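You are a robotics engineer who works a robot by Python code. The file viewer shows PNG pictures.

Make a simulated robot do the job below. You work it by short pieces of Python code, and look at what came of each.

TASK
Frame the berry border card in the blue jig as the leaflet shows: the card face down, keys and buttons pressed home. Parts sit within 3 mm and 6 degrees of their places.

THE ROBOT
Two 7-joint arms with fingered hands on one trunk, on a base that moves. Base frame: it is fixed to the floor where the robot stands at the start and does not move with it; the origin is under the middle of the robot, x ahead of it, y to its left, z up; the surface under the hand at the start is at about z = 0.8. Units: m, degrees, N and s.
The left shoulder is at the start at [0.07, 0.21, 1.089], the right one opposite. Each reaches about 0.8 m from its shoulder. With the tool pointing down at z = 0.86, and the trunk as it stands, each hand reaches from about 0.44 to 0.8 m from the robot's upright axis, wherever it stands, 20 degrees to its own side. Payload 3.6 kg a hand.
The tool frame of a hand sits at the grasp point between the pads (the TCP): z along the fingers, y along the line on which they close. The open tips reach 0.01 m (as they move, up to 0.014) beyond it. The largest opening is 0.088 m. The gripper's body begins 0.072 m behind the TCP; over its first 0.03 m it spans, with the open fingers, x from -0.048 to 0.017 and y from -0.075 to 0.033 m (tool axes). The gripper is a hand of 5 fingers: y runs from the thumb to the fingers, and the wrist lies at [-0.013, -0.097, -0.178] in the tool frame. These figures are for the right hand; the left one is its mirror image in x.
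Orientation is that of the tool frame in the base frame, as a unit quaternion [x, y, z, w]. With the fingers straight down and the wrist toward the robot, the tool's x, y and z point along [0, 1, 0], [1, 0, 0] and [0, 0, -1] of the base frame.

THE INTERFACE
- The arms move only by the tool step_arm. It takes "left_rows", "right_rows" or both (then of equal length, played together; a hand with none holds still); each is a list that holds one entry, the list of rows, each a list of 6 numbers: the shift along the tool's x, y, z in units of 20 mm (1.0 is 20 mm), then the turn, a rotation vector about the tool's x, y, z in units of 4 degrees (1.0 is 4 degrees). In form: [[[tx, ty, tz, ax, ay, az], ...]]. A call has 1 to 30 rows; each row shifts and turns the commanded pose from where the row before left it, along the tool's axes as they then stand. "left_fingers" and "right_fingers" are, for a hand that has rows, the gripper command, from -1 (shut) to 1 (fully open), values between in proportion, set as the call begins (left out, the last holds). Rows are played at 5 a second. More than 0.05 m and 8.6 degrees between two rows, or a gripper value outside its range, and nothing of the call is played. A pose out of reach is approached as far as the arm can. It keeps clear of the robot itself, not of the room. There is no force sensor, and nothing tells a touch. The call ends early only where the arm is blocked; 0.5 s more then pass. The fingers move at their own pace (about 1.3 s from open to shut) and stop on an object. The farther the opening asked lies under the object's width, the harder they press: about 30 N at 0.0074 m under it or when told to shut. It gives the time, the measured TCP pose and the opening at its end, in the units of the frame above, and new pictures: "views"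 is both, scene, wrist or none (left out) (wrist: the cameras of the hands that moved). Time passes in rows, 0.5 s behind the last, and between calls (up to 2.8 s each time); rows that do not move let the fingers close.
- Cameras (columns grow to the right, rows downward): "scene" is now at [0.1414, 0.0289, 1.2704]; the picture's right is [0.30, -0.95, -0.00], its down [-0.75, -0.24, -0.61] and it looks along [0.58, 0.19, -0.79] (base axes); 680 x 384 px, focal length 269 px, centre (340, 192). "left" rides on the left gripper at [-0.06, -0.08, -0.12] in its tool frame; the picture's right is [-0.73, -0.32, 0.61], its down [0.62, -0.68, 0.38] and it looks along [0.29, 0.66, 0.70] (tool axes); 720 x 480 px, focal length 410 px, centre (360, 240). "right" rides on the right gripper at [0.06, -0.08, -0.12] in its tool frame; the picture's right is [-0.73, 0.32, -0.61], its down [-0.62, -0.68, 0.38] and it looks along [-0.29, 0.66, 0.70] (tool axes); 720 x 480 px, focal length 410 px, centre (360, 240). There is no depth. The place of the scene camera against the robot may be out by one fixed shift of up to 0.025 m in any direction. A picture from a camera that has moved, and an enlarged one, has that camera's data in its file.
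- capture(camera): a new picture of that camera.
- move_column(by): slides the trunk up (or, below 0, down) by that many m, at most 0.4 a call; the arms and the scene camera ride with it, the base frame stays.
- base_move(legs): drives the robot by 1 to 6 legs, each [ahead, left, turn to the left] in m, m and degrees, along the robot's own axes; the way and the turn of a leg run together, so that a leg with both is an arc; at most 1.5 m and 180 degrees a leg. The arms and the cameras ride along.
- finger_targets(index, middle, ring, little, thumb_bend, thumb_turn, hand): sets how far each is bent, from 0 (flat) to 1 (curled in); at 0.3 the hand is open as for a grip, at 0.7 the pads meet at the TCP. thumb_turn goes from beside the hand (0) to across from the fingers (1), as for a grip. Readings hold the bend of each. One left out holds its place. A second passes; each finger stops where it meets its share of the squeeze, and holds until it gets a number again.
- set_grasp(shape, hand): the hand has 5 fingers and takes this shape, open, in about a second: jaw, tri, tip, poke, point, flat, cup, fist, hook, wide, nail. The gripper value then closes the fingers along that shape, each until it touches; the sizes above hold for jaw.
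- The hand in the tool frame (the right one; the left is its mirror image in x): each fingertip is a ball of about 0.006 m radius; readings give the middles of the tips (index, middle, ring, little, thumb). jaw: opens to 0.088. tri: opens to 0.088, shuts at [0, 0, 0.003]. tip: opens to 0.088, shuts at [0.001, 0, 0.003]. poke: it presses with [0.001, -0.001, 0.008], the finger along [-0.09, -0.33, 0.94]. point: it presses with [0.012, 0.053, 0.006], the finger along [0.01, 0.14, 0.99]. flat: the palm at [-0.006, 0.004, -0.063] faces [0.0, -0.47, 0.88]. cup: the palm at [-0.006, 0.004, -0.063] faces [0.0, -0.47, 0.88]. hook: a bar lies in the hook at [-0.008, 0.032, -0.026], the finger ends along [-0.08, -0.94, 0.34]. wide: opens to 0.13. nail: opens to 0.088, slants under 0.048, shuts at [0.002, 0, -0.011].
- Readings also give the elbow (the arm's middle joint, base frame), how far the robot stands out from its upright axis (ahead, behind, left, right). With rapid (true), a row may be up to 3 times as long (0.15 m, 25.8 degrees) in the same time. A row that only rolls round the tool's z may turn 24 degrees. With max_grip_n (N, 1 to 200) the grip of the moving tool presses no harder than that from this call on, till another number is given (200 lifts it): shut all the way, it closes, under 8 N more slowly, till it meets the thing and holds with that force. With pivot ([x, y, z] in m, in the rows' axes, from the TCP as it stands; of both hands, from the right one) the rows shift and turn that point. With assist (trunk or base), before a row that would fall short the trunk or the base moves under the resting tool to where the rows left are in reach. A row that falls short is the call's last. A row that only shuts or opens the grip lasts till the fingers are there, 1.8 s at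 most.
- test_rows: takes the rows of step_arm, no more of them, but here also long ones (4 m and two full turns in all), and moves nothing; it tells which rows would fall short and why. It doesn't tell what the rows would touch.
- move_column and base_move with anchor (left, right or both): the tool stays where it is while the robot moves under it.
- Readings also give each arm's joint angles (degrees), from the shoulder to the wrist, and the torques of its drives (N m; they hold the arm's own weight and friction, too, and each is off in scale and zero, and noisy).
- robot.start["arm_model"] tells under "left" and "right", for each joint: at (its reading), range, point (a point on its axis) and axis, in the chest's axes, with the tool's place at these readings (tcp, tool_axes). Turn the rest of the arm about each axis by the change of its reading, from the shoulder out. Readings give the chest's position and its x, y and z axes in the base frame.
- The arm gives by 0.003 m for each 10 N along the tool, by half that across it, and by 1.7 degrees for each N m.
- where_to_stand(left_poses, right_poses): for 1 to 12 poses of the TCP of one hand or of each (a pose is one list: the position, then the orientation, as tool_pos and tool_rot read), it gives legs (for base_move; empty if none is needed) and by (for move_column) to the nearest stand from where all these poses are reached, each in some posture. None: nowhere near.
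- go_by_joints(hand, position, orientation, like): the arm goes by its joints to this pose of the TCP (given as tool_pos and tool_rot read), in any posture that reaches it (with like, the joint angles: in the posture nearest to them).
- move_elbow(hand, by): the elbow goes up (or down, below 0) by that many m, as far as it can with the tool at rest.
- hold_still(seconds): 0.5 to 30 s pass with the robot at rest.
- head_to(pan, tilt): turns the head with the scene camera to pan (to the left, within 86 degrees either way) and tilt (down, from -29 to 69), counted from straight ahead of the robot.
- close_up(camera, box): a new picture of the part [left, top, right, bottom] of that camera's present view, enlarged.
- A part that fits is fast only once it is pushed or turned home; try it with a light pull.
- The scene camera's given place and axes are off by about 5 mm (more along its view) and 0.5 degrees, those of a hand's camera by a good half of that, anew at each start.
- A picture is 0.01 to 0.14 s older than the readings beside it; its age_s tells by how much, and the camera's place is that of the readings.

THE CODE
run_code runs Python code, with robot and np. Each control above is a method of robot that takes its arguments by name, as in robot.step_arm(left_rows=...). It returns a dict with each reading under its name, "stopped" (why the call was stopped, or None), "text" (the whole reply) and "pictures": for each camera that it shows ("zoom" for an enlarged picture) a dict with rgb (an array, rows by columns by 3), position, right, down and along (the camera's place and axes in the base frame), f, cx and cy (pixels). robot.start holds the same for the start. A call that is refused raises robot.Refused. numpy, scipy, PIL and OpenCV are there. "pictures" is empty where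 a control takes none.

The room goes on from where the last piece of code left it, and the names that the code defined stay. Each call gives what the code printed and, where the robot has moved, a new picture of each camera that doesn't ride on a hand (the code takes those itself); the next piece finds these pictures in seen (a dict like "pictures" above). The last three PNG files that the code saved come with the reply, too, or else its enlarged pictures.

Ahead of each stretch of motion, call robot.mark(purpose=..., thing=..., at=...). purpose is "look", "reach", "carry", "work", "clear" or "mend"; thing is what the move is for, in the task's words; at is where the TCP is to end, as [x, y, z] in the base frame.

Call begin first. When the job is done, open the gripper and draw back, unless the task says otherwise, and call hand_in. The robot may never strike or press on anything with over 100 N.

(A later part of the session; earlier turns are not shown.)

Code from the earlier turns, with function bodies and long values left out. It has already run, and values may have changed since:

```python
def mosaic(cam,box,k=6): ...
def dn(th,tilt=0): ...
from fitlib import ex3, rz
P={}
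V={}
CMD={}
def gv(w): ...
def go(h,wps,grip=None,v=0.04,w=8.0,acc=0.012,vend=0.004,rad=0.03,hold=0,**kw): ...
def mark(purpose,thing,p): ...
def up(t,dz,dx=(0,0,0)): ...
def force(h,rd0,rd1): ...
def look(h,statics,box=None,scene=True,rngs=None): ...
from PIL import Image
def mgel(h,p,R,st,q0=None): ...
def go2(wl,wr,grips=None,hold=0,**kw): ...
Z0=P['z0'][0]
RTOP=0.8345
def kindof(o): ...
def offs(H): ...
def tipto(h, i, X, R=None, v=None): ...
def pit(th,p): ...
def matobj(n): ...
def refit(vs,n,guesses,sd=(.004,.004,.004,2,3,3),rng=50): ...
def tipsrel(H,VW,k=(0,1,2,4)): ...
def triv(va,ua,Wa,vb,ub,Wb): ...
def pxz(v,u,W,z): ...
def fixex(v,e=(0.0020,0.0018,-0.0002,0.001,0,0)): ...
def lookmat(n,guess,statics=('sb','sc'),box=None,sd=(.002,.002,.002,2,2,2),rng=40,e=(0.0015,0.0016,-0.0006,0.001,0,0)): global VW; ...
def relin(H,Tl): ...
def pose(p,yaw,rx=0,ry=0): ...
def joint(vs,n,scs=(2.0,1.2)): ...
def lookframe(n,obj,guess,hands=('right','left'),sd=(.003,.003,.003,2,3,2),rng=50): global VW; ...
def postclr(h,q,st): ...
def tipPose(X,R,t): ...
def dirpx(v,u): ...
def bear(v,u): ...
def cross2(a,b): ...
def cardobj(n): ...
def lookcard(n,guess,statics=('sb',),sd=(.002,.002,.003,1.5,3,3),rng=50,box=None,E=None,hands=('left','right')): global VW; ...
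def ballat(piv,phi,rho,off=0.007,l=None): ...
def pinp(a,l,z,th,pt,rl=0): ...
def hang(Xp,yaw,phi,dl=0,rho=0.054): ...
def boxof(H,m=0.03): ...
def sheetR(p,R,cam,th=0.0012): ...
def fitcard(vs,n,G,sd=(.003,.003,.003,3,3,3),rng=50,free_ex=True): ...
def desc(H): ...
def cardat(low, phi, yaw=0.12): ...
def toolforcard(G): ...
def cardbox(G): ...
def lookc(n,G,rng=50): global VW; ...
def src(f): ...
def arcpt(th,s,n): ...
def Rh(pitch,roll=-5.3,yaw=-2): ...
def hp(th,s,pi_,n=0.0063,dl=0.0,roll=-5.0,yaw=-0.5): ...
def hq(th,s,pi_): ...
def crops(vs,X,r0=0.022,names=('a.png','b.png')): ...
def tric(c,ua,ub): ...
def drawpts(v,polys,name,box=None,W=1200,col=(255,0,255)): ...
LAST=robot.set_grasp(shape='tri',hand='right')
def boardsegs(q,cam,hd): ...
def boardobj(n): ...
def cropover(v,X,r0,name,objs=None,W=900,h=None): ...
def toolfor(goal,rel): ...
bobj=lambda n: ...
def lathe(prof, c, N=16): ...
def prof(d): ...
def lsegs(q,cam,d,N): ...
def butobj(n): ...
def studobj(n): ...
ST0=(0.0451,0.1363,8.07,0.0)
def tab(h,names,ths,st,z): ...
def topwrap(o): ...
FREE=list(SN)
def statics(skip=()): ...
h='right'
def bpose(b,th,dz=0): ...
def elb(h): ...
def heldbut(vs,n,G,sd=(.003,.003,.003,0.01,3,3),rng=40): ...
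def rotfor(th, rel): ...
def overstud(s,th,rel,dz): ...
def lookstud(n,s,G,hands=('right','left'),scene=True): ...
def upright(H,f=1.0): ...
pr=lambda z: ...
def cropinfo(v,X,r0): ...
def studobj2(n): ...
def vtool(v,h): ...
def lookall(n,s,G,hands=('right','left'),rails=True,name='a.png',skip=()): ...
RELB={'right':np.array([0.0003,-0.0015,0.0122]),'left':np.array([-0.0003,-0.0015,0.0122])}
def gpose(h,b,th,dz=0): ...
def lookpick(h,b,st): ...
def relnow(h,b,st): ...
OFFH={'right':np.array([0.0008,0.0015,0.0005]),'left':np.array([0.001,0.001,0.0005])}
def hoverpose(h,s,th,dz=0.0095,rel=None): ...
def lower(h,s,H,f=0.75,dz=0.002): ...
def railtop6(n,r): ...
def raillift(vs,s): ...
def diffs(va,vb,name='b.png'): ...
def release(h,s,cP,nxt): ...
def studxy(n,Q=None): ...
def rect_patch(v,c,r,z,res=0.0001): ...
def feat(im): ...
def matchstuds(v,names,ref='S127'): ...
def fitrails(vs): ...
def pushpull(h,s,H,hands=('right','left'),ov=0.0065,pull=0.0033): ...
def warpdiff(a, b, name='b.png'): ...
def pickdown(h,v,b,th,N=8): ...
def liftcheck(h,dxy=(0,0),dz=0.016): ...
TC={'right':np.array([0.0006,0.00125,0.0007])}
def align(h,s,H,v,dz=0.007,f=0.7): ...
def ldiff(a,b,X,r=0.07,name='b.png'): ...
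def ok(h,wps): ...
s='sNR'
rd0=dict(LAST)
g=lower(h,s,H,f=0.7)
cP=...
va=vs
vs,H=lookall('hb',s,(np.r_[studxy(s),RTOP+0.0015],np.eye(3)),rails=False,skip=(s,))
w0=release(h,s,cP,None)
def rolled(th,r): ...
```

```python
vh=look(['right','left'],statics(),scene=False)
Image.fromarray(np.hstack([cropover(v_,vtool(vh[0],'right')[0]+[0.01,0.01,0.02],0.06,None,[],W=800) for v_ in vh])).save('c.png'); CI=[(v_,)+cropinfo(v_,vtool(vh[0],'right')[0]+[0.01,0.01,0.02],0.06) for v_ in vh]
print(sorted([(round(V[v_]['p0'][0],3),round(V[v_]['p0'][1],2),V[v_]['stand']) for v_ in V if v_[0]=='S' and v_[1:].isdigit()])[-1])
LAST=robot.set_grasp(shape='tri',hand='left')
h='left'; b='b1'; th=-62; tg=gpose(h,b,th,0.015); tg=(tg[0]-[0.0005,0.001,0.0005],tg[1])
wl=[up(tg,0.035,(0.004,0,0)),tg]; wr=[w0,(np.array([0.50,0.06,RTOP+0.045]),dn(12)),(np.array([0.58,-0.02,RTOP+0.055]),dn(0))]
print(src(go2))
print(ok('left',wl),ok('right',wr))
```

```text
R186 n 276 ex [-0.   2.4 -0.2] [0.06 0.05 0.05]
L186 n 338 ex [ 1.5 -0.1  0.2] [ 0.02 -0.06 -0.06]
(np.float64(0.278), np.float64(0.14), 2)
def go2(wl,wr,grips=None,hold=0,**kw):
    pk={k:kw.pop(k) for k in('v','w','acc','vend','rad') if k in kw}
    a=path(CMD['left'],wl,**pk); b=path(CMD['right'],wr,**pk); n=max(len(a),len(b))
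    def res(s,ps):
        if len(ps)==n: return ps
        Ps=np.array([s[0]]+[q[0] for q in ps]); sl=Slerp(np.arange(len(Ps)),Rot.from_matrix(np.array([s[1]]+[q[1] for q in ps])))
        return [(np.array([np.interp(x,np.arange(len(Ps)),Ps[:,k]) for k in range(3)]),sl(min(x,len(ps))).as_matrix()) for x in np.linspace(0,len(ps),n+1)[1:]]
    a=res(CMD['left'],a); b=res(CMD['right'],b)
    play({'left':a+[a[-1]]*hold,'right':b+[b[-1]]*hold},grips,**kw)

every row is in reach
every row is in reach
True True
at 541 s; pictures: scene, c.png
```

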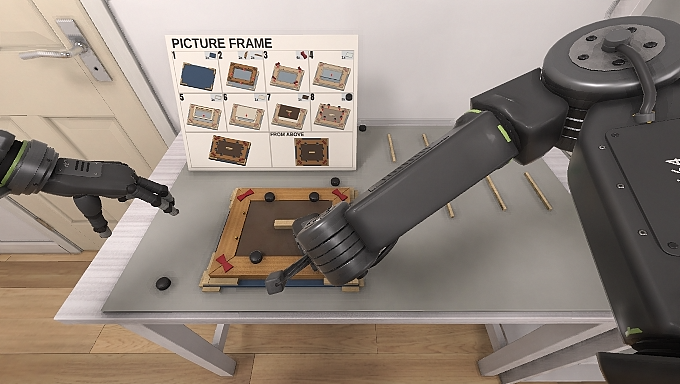

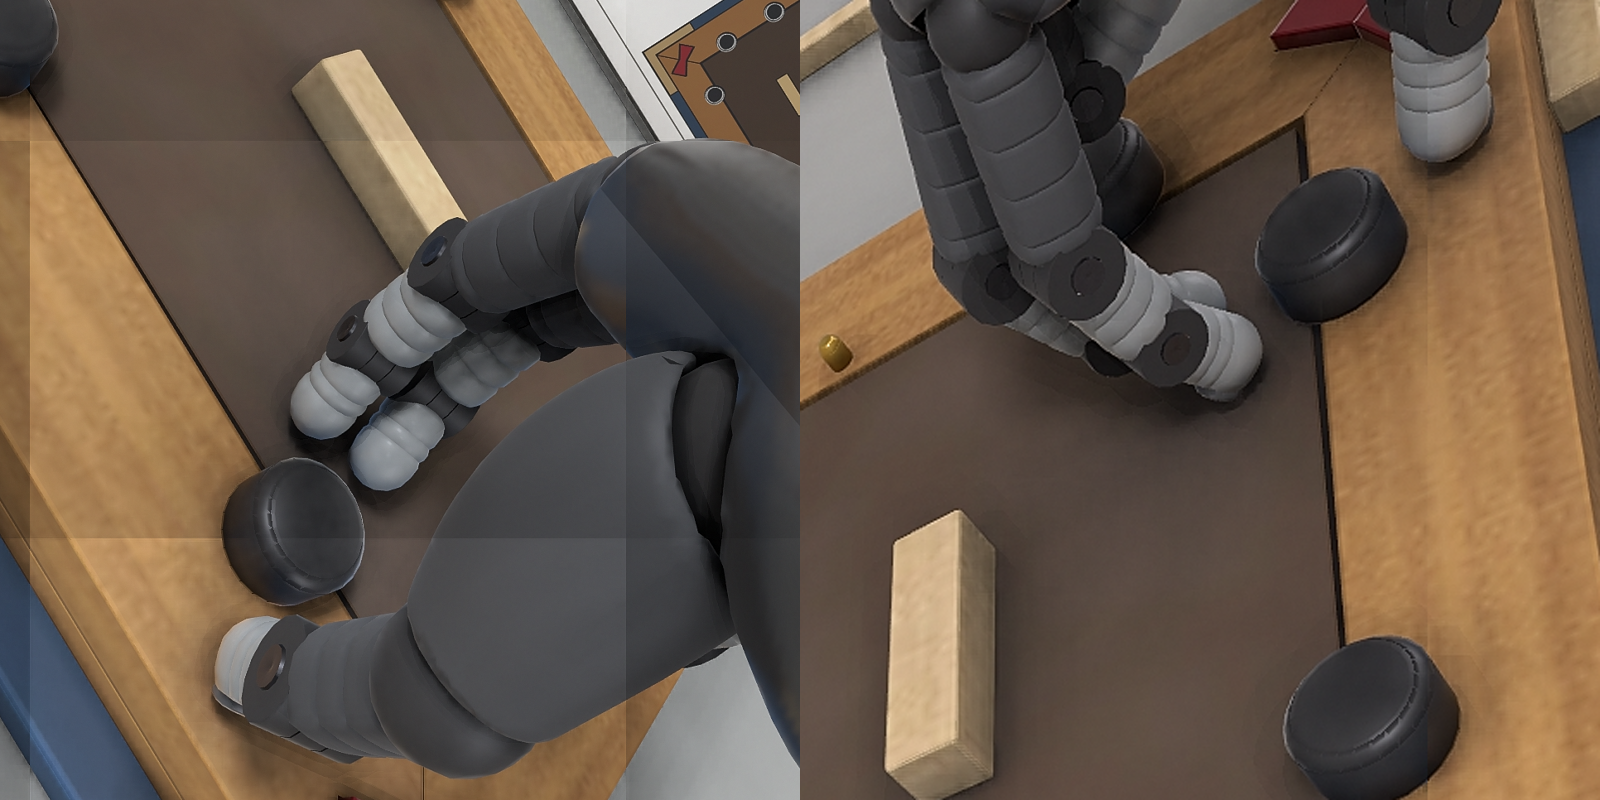

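```python
p_,R_=vtool(vh[0],'right')
for nm,ua,ub in [('PIP',(432,250),(288,272)),('DIP',(347,326),(377,347))]:
    a_,b_=CI; X,er=triv(a_[0],(a_[1]+ua[0]*a_[3]/800,a_[2]+ua[1]*a_[3]/800),a_[4],b_[0],(b_[1]+ub[0]*b_[3]/800,b_[2]+ub[1]*b_[3]/800),b_[4]); print(nm,((X-p_)@R_*1000).round(1),er)
mark('reach','button',gpose(h,b,th)[0])
go2(wl,wr,grips={'left':gv(0.034)},v=0.03,rad=0.03)
v=lookpick(h,b,['b1','jig2','wA','wC'])
vf=look([],statics()); fitrails(vf); matchstuds(vf[0],FREE,ref='S156'); warpdiff('S179',vf[0],'c.png')
```

```text
PIP [ 14.6  32.7 -29.7] 0.0004836619159300897
DIP [13.2 28.7 -8.8] 0.0001655601232383381
left t 543.8 pos [0.3997 0.4443 0.8345] yaw -62.04 err mm [ 1.1 -1.   0.2] deg [-0.14  0.21 -0.04] w 0.0339 q [69.4, 82.5, -83.0, 121.5, 104.4, -49.5, -41.1] stopped None
right t 543.8 pos [ 0.5808 -0.0178  0.8902] yaw 0.23 err mm [0.8 2.2 0.7] deg [ 0.32 -0.04  0.24] w 0.034 q [115.0, 57.4, -123.8, 121.9, -124.0, 62.8, -96.8] stopped None
L187.b1:35/39(0.5) L187.jig2:95/100(0.2) L187.wA:13/19(0.6) L187.wC:26/31(0.4)
ex [ 2.5  0.1 -0.7] [-0.1  -0.11  0.05] sd [0.18 0.15 0.15]
tool-button [ 2.5 -2.8 25.1] true-cmd [ 2.  -0.6 -0.6]
S188 n 477 ex [-0.2  0.  -0.2] [ 0.01 -0.06  0.02]
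rails moved [[0.0, 0.0, 0.0], [-0.0, 0.0, -0.0], [0.0, 0.0, -0.0], [0.1, 0.0, -0.0]]
{'pRN': [-0.6, 0.3, 0.3], 'pFR': [0.3, 0.3, 0.3], 'pFL': [0.9, 0.6, -0.3], 'pNL': [-0.1, -0.1, 0.3], 'pNR': [0.0, -0.1, 0.1]}
sLN [0. 0.] 0.94; sLF [-0.1 -0.1] 0.95; sRF [ 0.1 -0.1] 0.92;
at 544 s; pictures: scene, a.png, c.png
```

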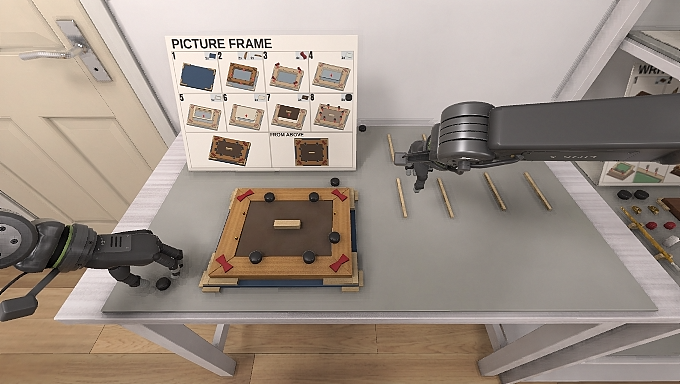

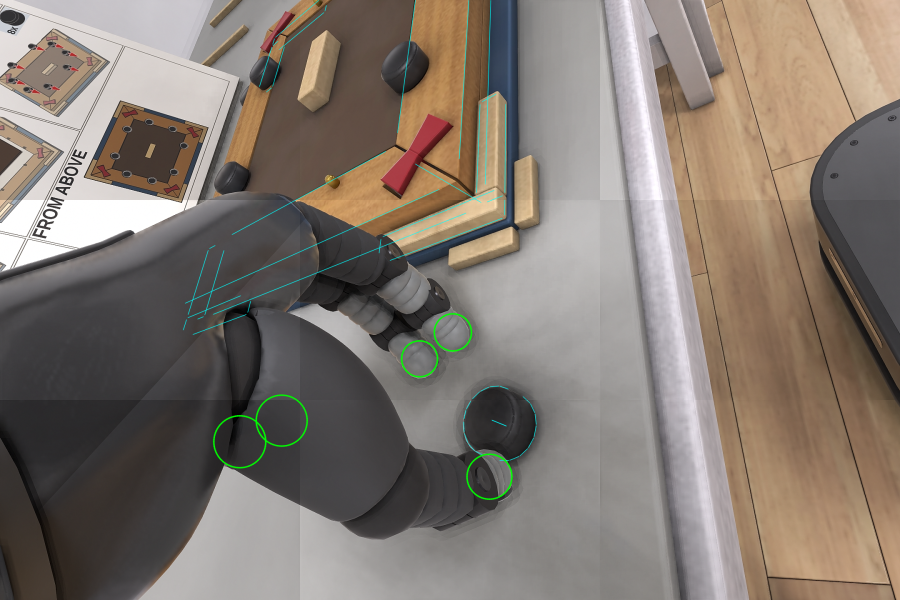

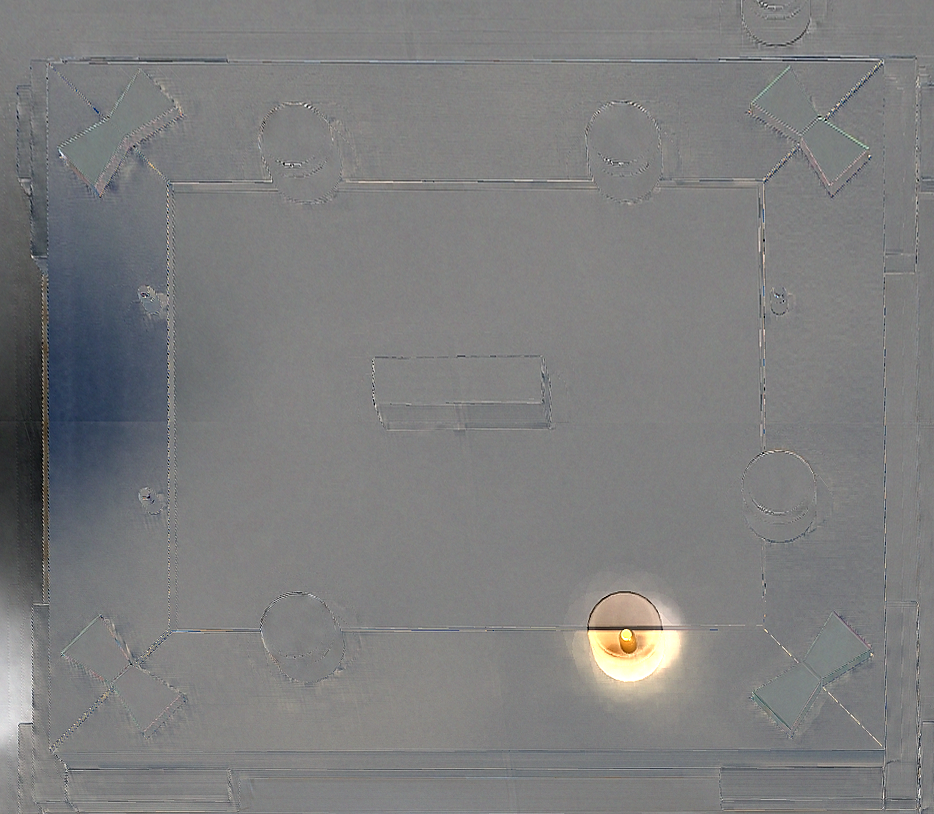

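```python
RELB['left'][2]=0.0109; RELB['left'][1]=-0.0005
pickdown(h,v,b,th); relb=relnow(h,b,['jig2','wA','wC'])
```

```text
left t 544.9 pos [0.3976 0.4478 0.8194] yaw -62.04 err mm [ 1.   0.  -0.8] deg [-0.27  0.31 -0.04] w 0.0339 q [67.6, 82.5, -83.9, 120.8, 104.0, -47.6, -42.7] stopped None
left t 547.2 pos [0.3976 0.4476 0.8196] yaw -62.04 err mm [ 1.  -0.2 -0.6] deg [-0.26  0.2  -0.04] w 0.0155 q [67.6, 82.5, -83.9, 120.9, 103.9, -47.6, -42.7] stopped None
[-0.0074, 0.0135, 0.0023] [0.0069, 0.0119, 0.003] [-0.0001, -0.0153, 0.0015]
L189.hb:27/32(0.3)
hb [ 0.399   0.4469  0.808  -0.      1.3321 -0.8193] sd [0.31 0.17 0.35 0.01 0.85 1.13]
rel [ 0.5 -0.1 10.9] tool z 10.3
at 547 s; pictures: scene, b.png
```

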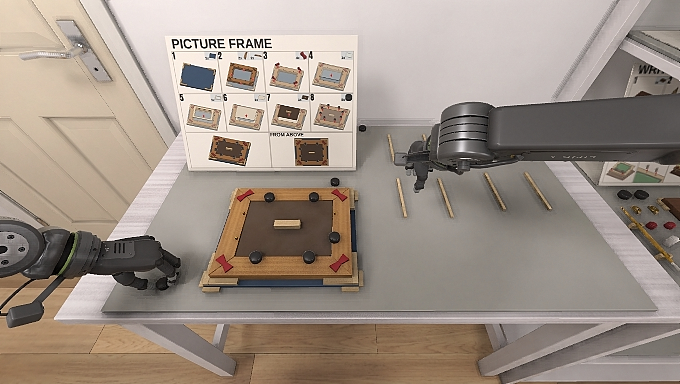

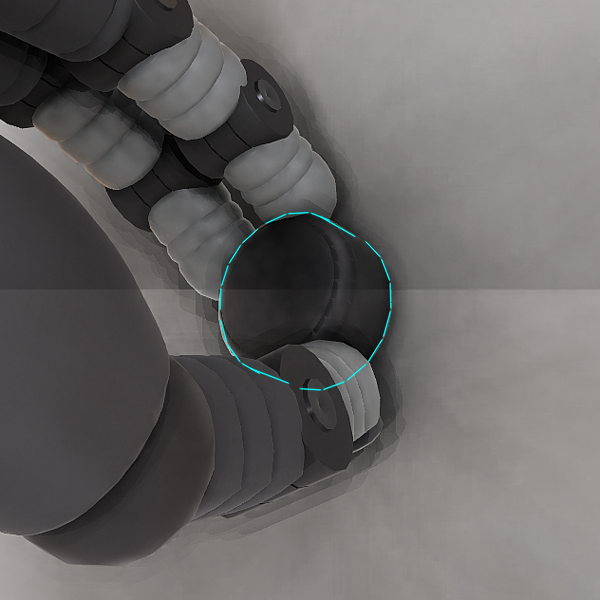

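```python
s='sLN'; th=-62; OFFH['left']=np.array([0.0018,-0.0005,-0.0004]); tg=hoverpose(h,s,th,rel=np.array([0.0004,0,0.011])); mark('carry','button',tg[0]-[0,0,0.0095])
liftcheck(h,(0.001,-0.001),0.018)
z=RTOP+0.028
wps=[(np.r_[CMD[h][0][:2]+[0.01,-0.015],z],dn(th)),(np.r_[tg[0][:2]+[-0.008,0.012],z],dn(th)),tg]
if ok(h,wps):
    go(h,wps,v=0.03,rad=0.03); print(LAST['left_width'])
    vs,H=lookall('hb',s,(np.r_[studxy(s),RTOP+0.0095],np.eye(3)),hands=('left',),rails=False,skip=(s,))
```

```text
left t 548.2 pos [0.3984 0.4471 0.8366] yaw -62.04 err mm [ 0.8  0.3 -1.6] deg [-0.14  0.21 -0.04] w 0.0155 q [69.1, 83.1, -82.2, 121.7, 105.0, -50.0, -41.5] stopped None
every row is in reach
left t 550.0 pos [0.4763 0.3306 0.8545] yaw -62.04 err mm [ 0.7 -0.5 -0.9] deg [-0.11 -0.01 -0.04] w 0.0155 q [75.4, 58.2, -82.8, 115.8, 90.5, -52.6, -16.4] stopped None
0.0155
L190 n 430 ex [1.  1.1 0.9] [-0.04  0.07  0.01]
S190 n 446 ex [-0.3 -0.  -0.2] [ 0.01 -0.06  0.02]
L190.hb:24/27(0.5) S190.hb:15/16(0.4)
hb [ 0.4767  0.3315  0.8446 -0.      1.5535 -2.2685] sd [0.16 0.1  0.14 0.01 0.96 1.28]
{'L190': 25, 'S190': 15}
button - stud mm [-1.06  0.72 10.09] tilt [ 2.5 -1. ]
rel [ 0.1 -0.8 10.3] true-cmd [ 1.4 -0.4 -0.5]
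at 550 s; pictures: scene, a.png
```

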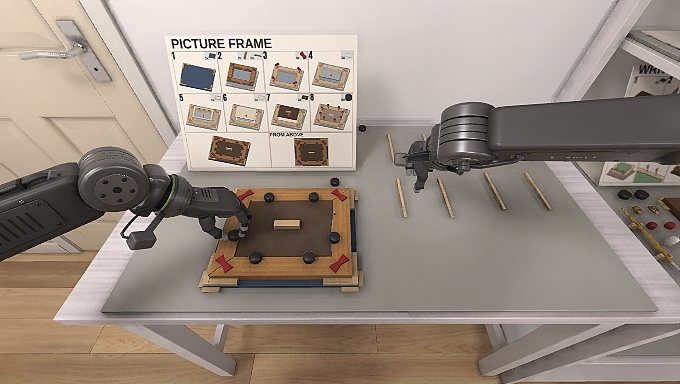

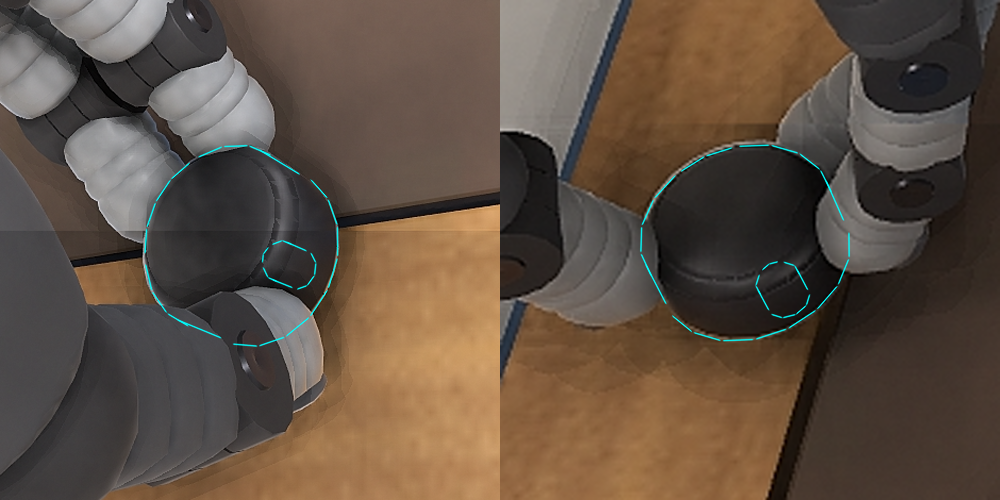

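```python
TC.pop('right'); g=align(h,s,H,vs[0],dz=0.0072,f=0.5); vs,H=lookall('hb',s,g,hands=('left',),rails=False,skip=(s,))
```

```text
step [ 1.2 -0.5 -2.9]
left t 550.9 pos [0.4787 0.3319 0.8525] yaw -62.14 err mm [ 2.   1.3 -0. ] deg [ 0.02 -0.09 -0.14] w 0.0155 q [74.7, 58.1, -82.6, 114.8, 91.8, -51.9, -17.7] stopped None
L191 n 444 ex [1.3 1.2 0.6] [ 0.06  0.02 -0.  ]
S191 n 442 ex [-0.3  0.  -0.1] [ 0.01 -0.06  0.03]
L191.hb:25/30(0.6) S191.hb:13/16(0.4)
hb [ 0.478   0.3309  0.8416 -0.      3.3506 -0.1024] sd [0.15 0.1  0.15 0.01 0.86 1.06]
{'L191': 26, 'S191': 16}
button - stud mm [0.42 0.08 6.99] tilt [ 2.8 -1.1]
rel [ 0.3 -0.9 10.3] true-cmd [ 1.7 -0.5 -0.7]
at 551 s; pictures: scene, a.png
```

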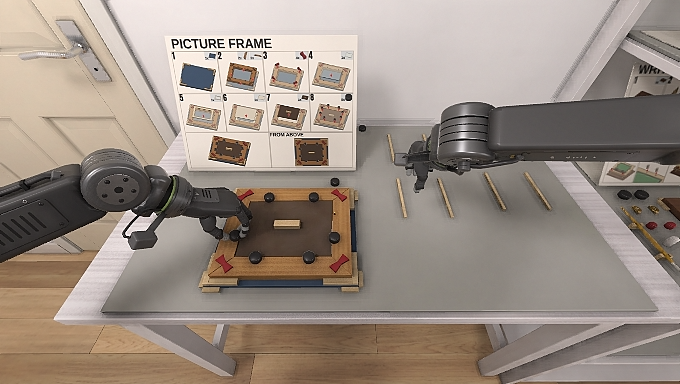

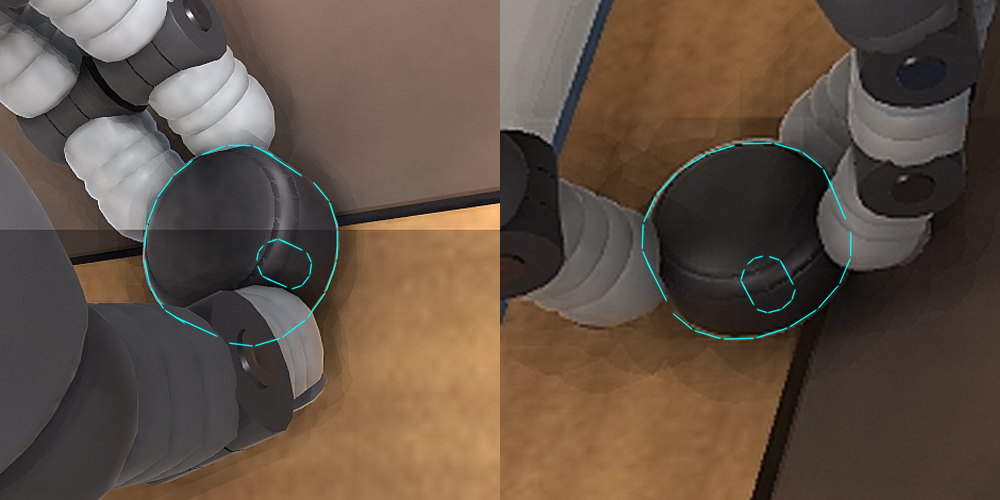

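```python
rd0=dict(LAST); g=lower(h,s,H,f=0.6); vs,H=lookall('hb',s,g,hands=('left',),rails=False,skip=(s,)); print('force',force(h,rd0,LAST))
if H[0][2]-RTOP<0.003 and np.linalg.norm(H[0][:2]-studxy(s))<0.001:
    cP,vs,H=pushpull(h,s,H,hands=('left',),ov=0.007,pull=0.0038)
```

```text
left t 552.0 pos [0.4775 0.3313 0.8471] yaw -62.14 err mm [ 1.   0.7 -0.4] deg [ 0.02 -0.09 -0.14] w 0.0155 q [74.2, 58.0, -82.8, 114.6, 91.5, -51.4, -18.0] stopped None
L192 n 437 ex [0.8 0.9 1.4] [-0.    0.06 -0.01]
S192 n 439 ex [-0.4  0.  -0.2] [ 0.01 -0.07  0.03]
L192.hb:20/27(0.3) S192.hb:14/17(0.5)
hb [ 0.4776  0.331   0.837  -0.      2.3096 -0.9684] sd [0.16 0.11 0.16 0.01 1.05 1.24]
{'L192': 24, 'S192': 14}
button - stud mm [-0.14  0.31  2.53] tilt [ 2.7 -0.2]
rel [-0.1 -1.1 10.1] true-cmd [ 1.8 -0.2 -0.4]
force [-0.2  0.5  0.3]
left t 553.1 pos [0.4765 0.3304 0.8441] yaw -62.14 err mm [ 0.  -0.2  6.1] deg [ 0.04 -0.21 -0.14] w 0.0165 q [73.7, 57.9, -82.9, 114.4, 91.1, -51.1, -18.2] stopped None
force [  0.1  -1.1 -14.6]
L193 n 413 ex [2.3 1.  0.3] [-0.15  0.04 -0.06]
S193 n 441 ex [-0.3 -0.  -0.2] [ 0.02 -0.06  0.03]
L193.hb:23/27(0.4) S193.hb:15/17(0.5)
hb [ 0.4776  0.3307  0.8347 -0.     -0.1411  1.2964] sd [0.16 0.1  0.14 0.01 1.02 1.46]
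{'L193': 24, 'S193': 16}
button - stud mm [-0.12 -0.08  0.21] tilt [-0.9  0.1]
rel [-0.1 -0.9  9.8] true-cmd [ 1.6 -0.4  6.5]
left t 554.2 pos [0.4763 0.3309 0.847 ] yaw -62.14 err mm [-0.2  0.4 -1.8] deg [ 0.01  0.02 -0.14] w 0.0159 q [74.0, 58.1, -82.5, 114.8, 91.4, -51.6, -17.9] stopped None
L194 n 415 ex [1.8 0.7 0.5] [-0.02  0.05  0.12]
S194 n 444 ex [-0.3  0.2 -0.4] [-0.01 -0.06  0.03]
L194.hb:23/27(0.6) S194.hb:13/17(0.5)
hb [ 0.4777  0.3307  0.8361 -0.      0.4094  0.2131] sd [0.16 0.11 0.15 0.01 1.03 1.35]
{'L194': 25, 'S194': 17}
button - stud mm [ 0.02 -0.04  1.59] tilt [0.5 0.3]
rel [-0.  -0.9 10.8] true-cmd [ 1.8 -0.4 -1.9]
at 554 s; pictures: scene, c.png, a.png, b.png
```

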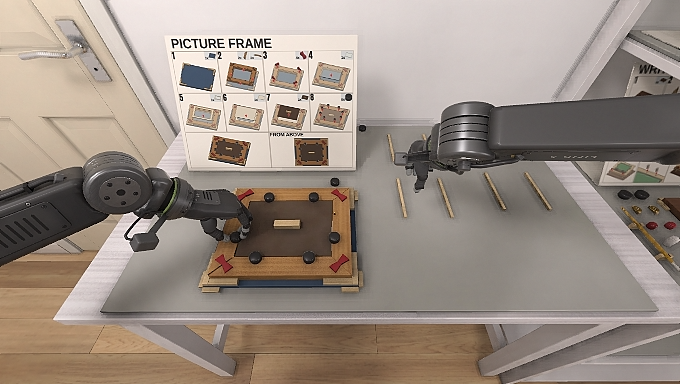

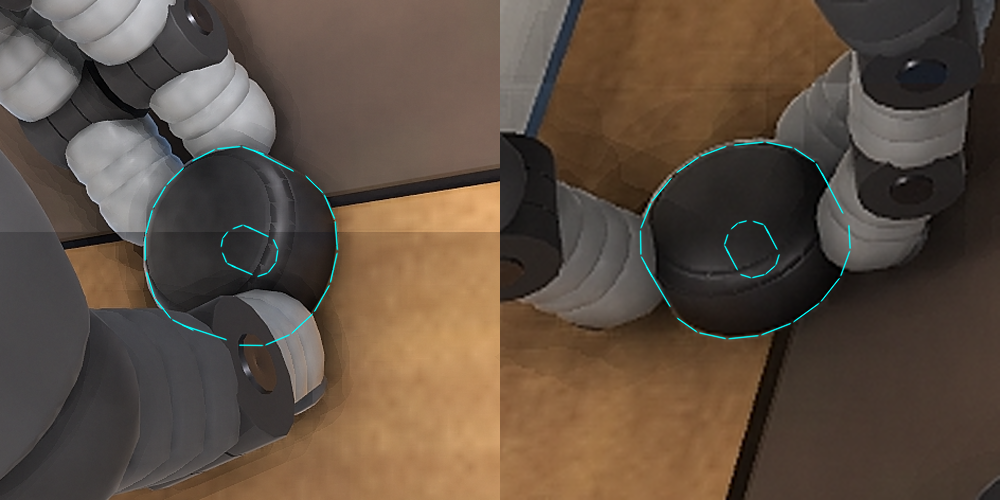

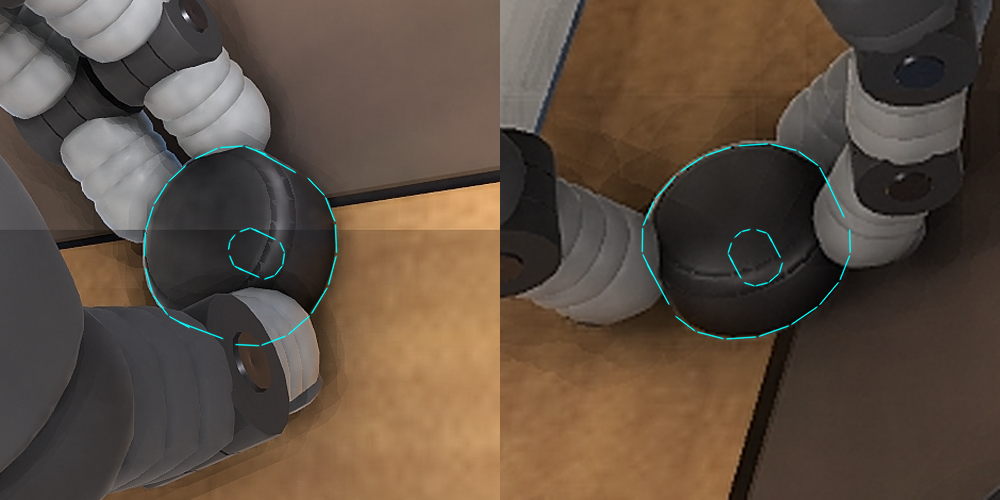

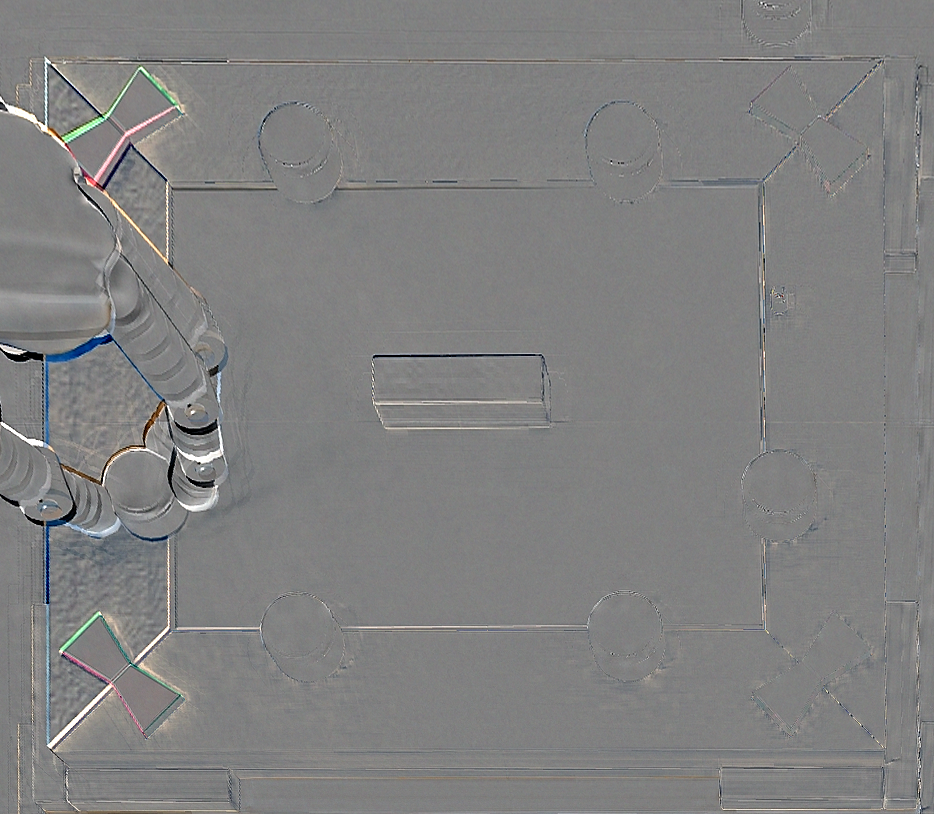

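```python
for u in [(45,497),(70,471),(185,533),(165,565)]: print(np.round(pxz('R147',u,900,Z0+0.007),4))
w0=release(h,s,cP,None)
b='b2'; th=-62; tg=gpose(h,b,th,0.016); tg=(tg[0]-OFFH['left'],tg[1]); z=RTOP+0.038
wps=[w0,(np.array([0.56,0.24,z]),dn(th)),(np.r_[tg[0][:2]+[-0.004,0.004],z-0.004],dn(th)),tg]
mark('reach','button',gpose(h,b,th)[0])
if ok(h,wps):
    go(h,wps,v=0.035,rad=0.025)
    v=lookpick(h,b,['b2','jig2','wB','wD','pFR','pRN','sRF'])
    Image.fromarray(mosaic('scene',[230,120,400,260],5)['rgb']).save('b.png')
```

```text
[0.6244 0.13   0.8156]
[0.6307 0.1297 0.8156]
[0.6311 0.101  0.8156]
[0.6238 0.1007 0.8156]
left t 555.1 pos [0.4773 0.3309 0.8442] yaw -62.13 err mm [0.8 0.4 2.2] deg [-0.09 -0.11 -0.14] w 0.016 q [73.5, 58.0, -82.6, 114.6, 91.1, -51.2, -18.1] stopped None
left t 556.2 pos [0.478  0.3311 0.8445] yaw -62.14 err mm [ 1.5  0.5 -1.3] deg [ 0.02 -0.09 -0.14] w 0.0324 q [73.6, 58.0, -82.5, 114.6, 91.2, -51.5, -18.0] stopped None
every row is in reach
left t 559.8 pos [0.6507 0.1459 0.8377] yaw -62.14 err mm [1.4 1.  1.8] deg [-0.13  0.1  -0.14] w 0.0351 q [77.5, 8.3, -81.8, 59.4, 90.8, -54.5, -24.7] stopped None
L195.b2:31/42(0.8) L195.jig2:50/55(0.4) L195.wB:12/13(0.2) L195.wD:9/11(0.7) L195.pFR:29/33(0.5)
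ex [ 2.4 -0.8  0.7] [-0.22  0.22 -0.12] sd [0.08 0.1  0.12]
tool-button [ 0.2 -0.6 28.1] true-cmd [ 1.5 -0.8  0.8]
at 560 s; pictures: scene, a.png, b.png
```

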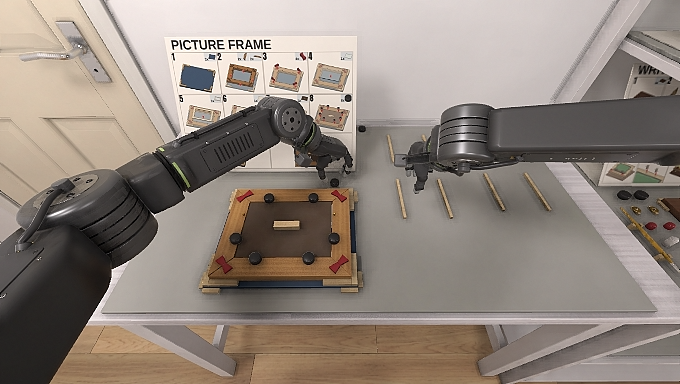

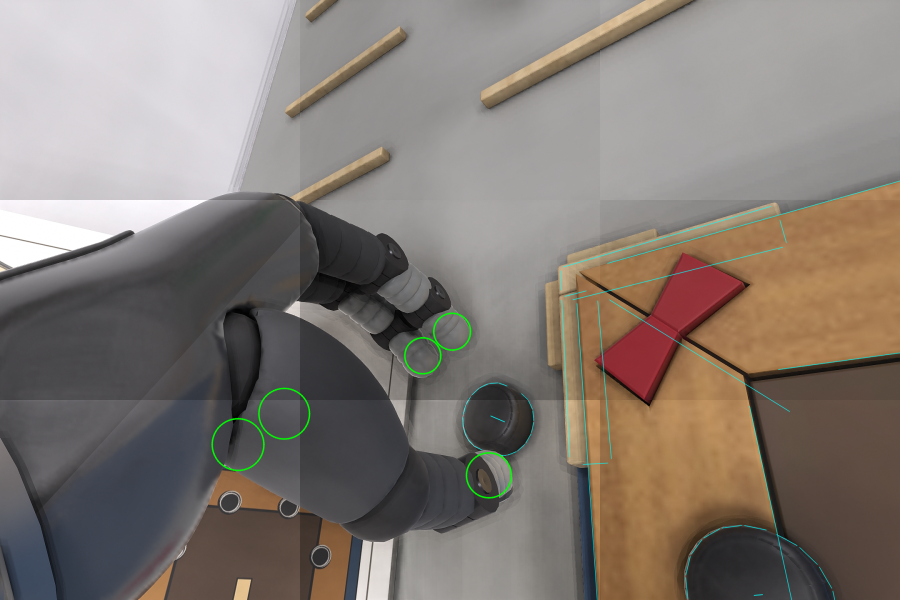

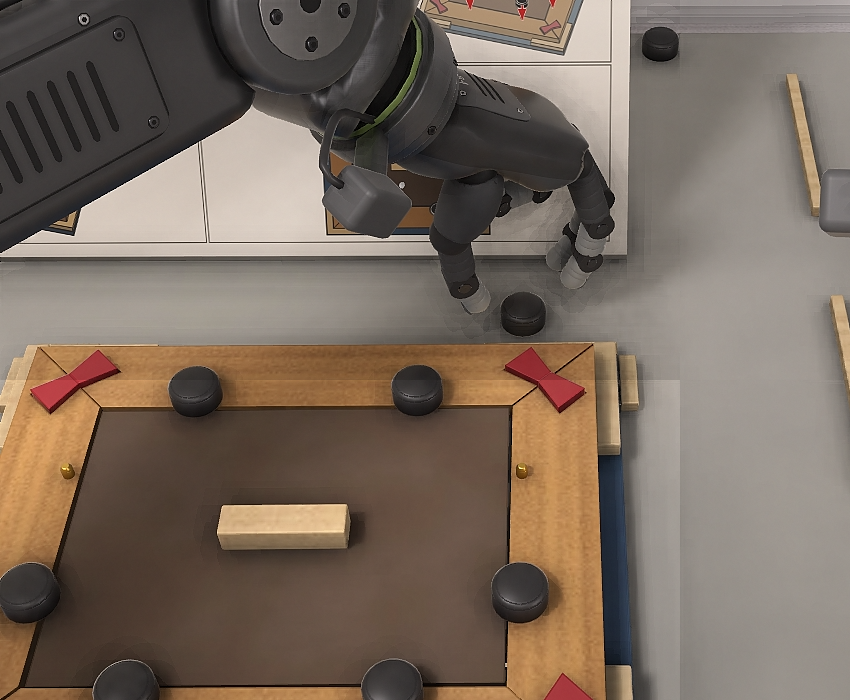

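```python
vf=look([],statics()); fitrails(vf); matchstuds(vf[0],FREE,ref='S156')
pickdown(h,v,b,th); relb=relnow(h,b,['jig2','wB','wD','pFR'])
assert 0.008<relb[0][2]<0.0119 and abs(relb[0][0])<0.003
s='sLF'; th=-66; tg=hoverpose(h,s,th,rel=np.array([0.0002,-0.0006,0.0105])); mark('carry','button',tg[0]-[0,0,0.0095])
liftcheck(h,(0,0),0.022)
z=RTOP+0.034
wps=[(np.r_[CMD[h][0][:2]+[-0.004,0.004],z],dn(-62)),(np.array([0.56,0.25,z]),dn(-65)),(np.r_[tg[0][:2]+[0.002,-0.006],z-0.002],dn(th)),tg]
if ok(h,wps):
    go(h,wps,v=0.035,rad=0.025); print(LAST['left_width'])
    vs,H=lookall('hb',s,(np.r_[studxy(s),RTOP+0.0095],np.eye(3)),hands=('left',),rails=False,skip=(s,))
```

```text
S196 n 491 ex [-0.2  0.1 -0.2] [ 0.   -0.06  0.02]
rails moved [[-0.0, 0.1, 0.0], [-0.0, 0.0, -0.0], [-0.0, -0.0, 0.0], [0.0, 0.0, -0.0]]
{'pRN': [-0.6, 0.3, 0.3], 'pFR': [0.3, 0.3, 0.2], 'pFL': [0.9, 0.5, -0.4], 'pNL': [0.0, -0.0, 0.3], 'pNR': [0.0, -0.1, 0.1], 'pLN': [0.3, 0.1, 0.2]}
sLF [0.1 0.1] 0.93; sRF [ 0.1 -0.1] 0.95; 
left t 560.9 pos [0.6504 0.1461 0.8183] yaw -62.14 err mm [ 0.8  1.  -0.4] deg [-0.13  0.1  -0.14] w 0.0351 q [75.7, 7.7, -81.9, 58.0, 90.2, -53.2, -26.1] stopped None
left t 562.4 pos [0.6502 0.1461 0.8183] yaw -62.14 err mm [ 0.6  0.9 -0.4] deg [-0.13  0.1  -0.14] w 0.0165 q [75.7, 7.7, -81.9, 58.1, 90.2, -53.3, -26.1] stopped None
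[-0.0077, 0.0117, 0.0034] [0.0075, 0.0117, 0.0023] [0.0004, -0.0165, 0.0017]
L197.hb:29/35(0.5)
hb [ 0.6515  0.1452  0.8087 -0.     -0.4559 -2.0053] sd [0.28 0.15 0.31 0.01 0.82 1.09]
rel [ 0.9 -0.5 11. ] tool z 11.0
left t 563.6 pos [0.6492 0.1453 0.841 ] yaw -62.14 err mm [-0.4  0.1  0.3] deg [-0.13  0.1  -0.14] w 0.0159 q [79.2, 8.6, -83.7, 60.0, 92.9, -54.0, -24.2] stopped None
every row is in reach
left t 566.9 pos [0.5363 0.3315 0.8536] yaw -65.80 err mm [ 0.2  0.6 -1.3] deg [-0.13  0.1   0.2 ] w 0.0158 q [75.5, 48.8, -80.7, 98.9, 97.9, -56.4, -29.8] stopped None
0.0158
L198 n 290 ex [2.5 1.  0.6] [-0.23  0.05 -0.02]
S198 n 460 ex [-0.4  0.1 -0.2] [ 0.01 -0.05  0.02]
L198.hb:24/27(0.5) S198.hb:16/17(0.5)
hb [ 0.5368  0.332   0.8443 -0.      1.3518  0.6717] sd [0.16 0.11 0.15 0.01 0.97 1.14]
{'L198': 23, 'S198': 17}
button - stud mm [-0.71  1.08  9.59] tilt [ 2. -1.]
rel [ 0.3 -1.5 10.2] true-cmd [ 1.4 -0.2 -0.6]
at 567 s; pictures: scene, b.png, a.png
```

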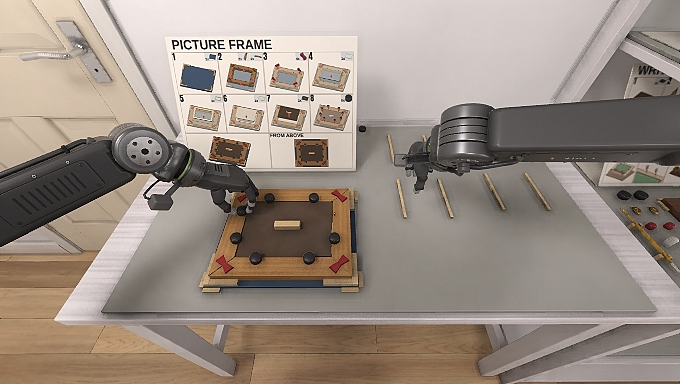

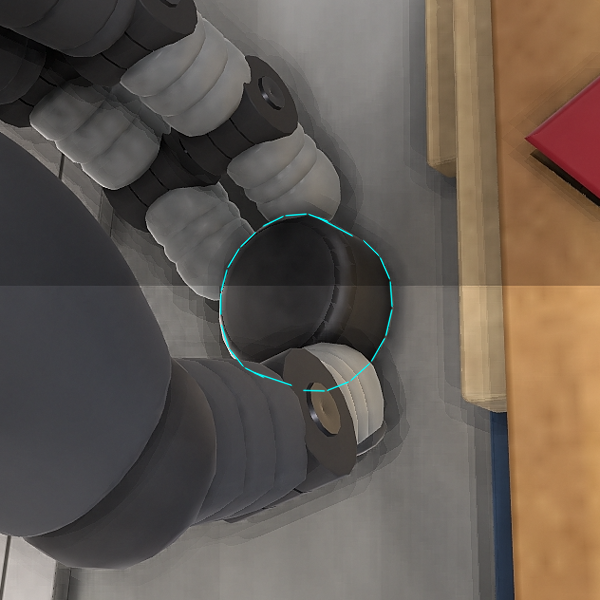

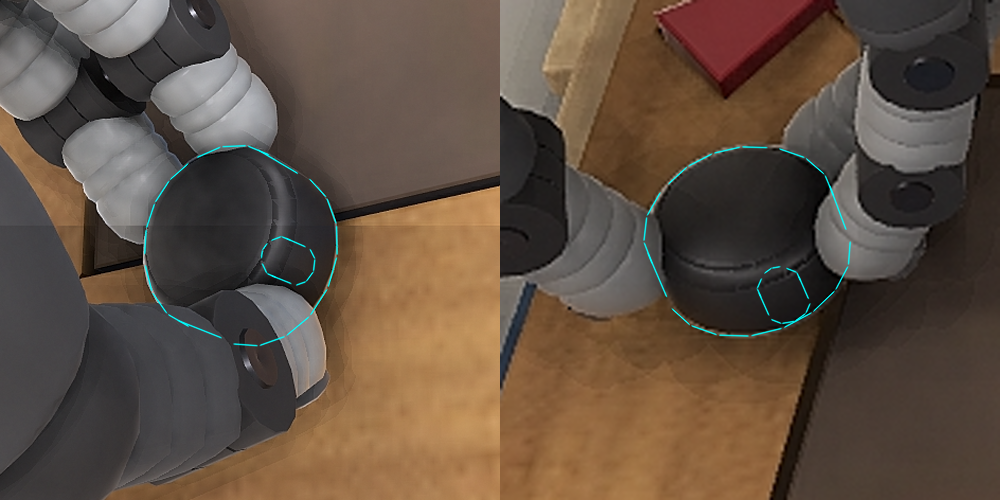

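```python
rd0=dict(LAST); g=lower(h,s,H,f=0.8); vs,H=lookall('hb',s,g,hands=('left',),rails=False,skip=(s,)); print('force',force(h,rd0,LAST))
if H[0][2]-RTOP<0.003 and np.linalg.norm(H[0][:2]-studxy(s))<0.001:
    cP,vs,H=pushpull(h,s,H,hands=('left',),ov=0.007,pull=0.0038)
```

```text
left t 568.4 pos [0.5358 0.3294 0.8476] yaw -65.80 err mm [-0.8 -0.6  0.3] deg [-0.13  0.1   0.2 ] w 0.0158 q [74.8, 48.5, -80.9, 98.7, 97.3, -55.8, -30.0] stopped None
L199 n 279 ex [1.8 0.9 1.8] [ 0.    0.06 -0.02]
S199 n 462 ex [-0.4  0.  -0.2] [ 0.01 -0.06  0.03]
L199.hb:21/28(0.7) S199.hb:15/16(0.7)
hb [ 0.5376  0.3312  0.8376 -0.      3.9878 -0.7459] sd [0.17 0.12 0.15 0.01 1.17 1.45]
{'L199': 24, 'S199': 16}
button - stud mm [-0.23  0.09  3.11] tilt [ 3.3 -0.7]
rel [ 0.5 -1.6 10.1] true-cmd [ 1.2 -0.5  0.4]
force [-0.2 -0.3  0.1]
at 568 s; pictures: scene, a.png
```

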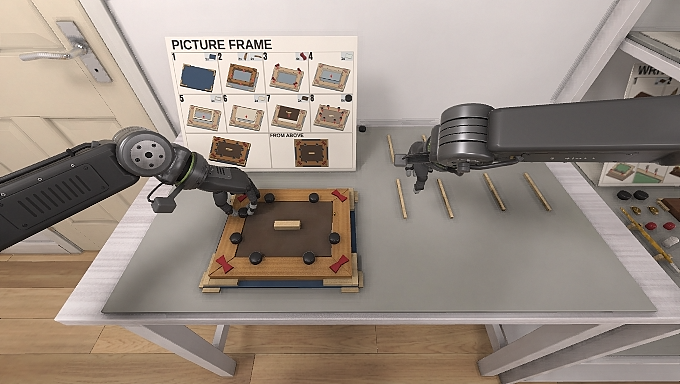

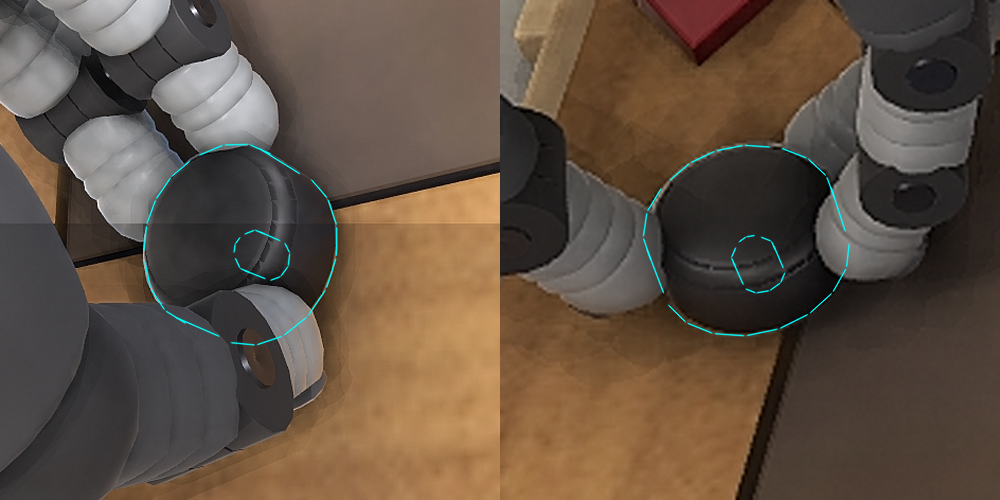

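```python
cP,vs,H=pushpull(h,s,H,hands=('left',),ov=0.007,pull=0.0033)
```

```text
left t 569.5 pos [0.5365 0.33   0.8441] yaw -65.80 err mm [-0.2 -0.1  6.9] deg [-0.22 -0.14  0.2 ] w 0.0159 q [74.2, 48.3, -80.9, 98.2, 97.1, -55.4, -30.4] stopped None
force [  0.2  -1.2 -12.7]
L200 n 279 ex [2.8 1.3 1.4] [-0.02  0.3  -0.09]
S200 n 466 ex [-0.1  0.  -0.1] [ 0.01 -0.05  0.04]
L200.hb:19/26(0.5) S200.hb:15/17(0.9)
hb [ 0.538   0.331   0.8347 -0.      0.081  -0.4198] sd [0.17 0.12 0.16 0.01 1.11 1.47]
{'L200': 23, 'S200': 14}
button - stud mm [ 0.2  -0.07  0.14] tilt [ 0.4 -0.1]
rel [ 0.5 -1.3  9.7] true-cmd [ 1.4 -0.4  7.2]
left t 570.7 pos [0.5372 0.3302 0.8473] yaw -65.80 err mm [ 0.5  0.2 -0.2] deg [-0.13  0.1   0.2 ] w 0.016 q [74.5, 48.4, -80.6, 98.6, 97.2, -55.9, -30.1] stopped None
L201 n 263 ex [2.6 0.9 0.5] [-0.06  0.14 -0.16]
S201 n 461 ex [-0.3  0.2 -0.2] [-0.01 -0.05  0.04]
L201.hb:19/24(0.5) S201.hb:13/17(0.6)
hb [ 0.5381  0.3305  0.8355  0.     -1.8194 -1.4311] sd [0.17 0.12 0.16 0.01 1.14 1.6 ]
{'L201': 23, 'S201': 16}
button - stud mm [ 0.32 -0.63  0.86] tilt [-1.2  0.3]
rel [ 0.4 -0.9 11.2] true-cmd [ 1.5 -0.6 -0.9]
at 571 s; pictures: scene, c.png, a.png, b.png
```

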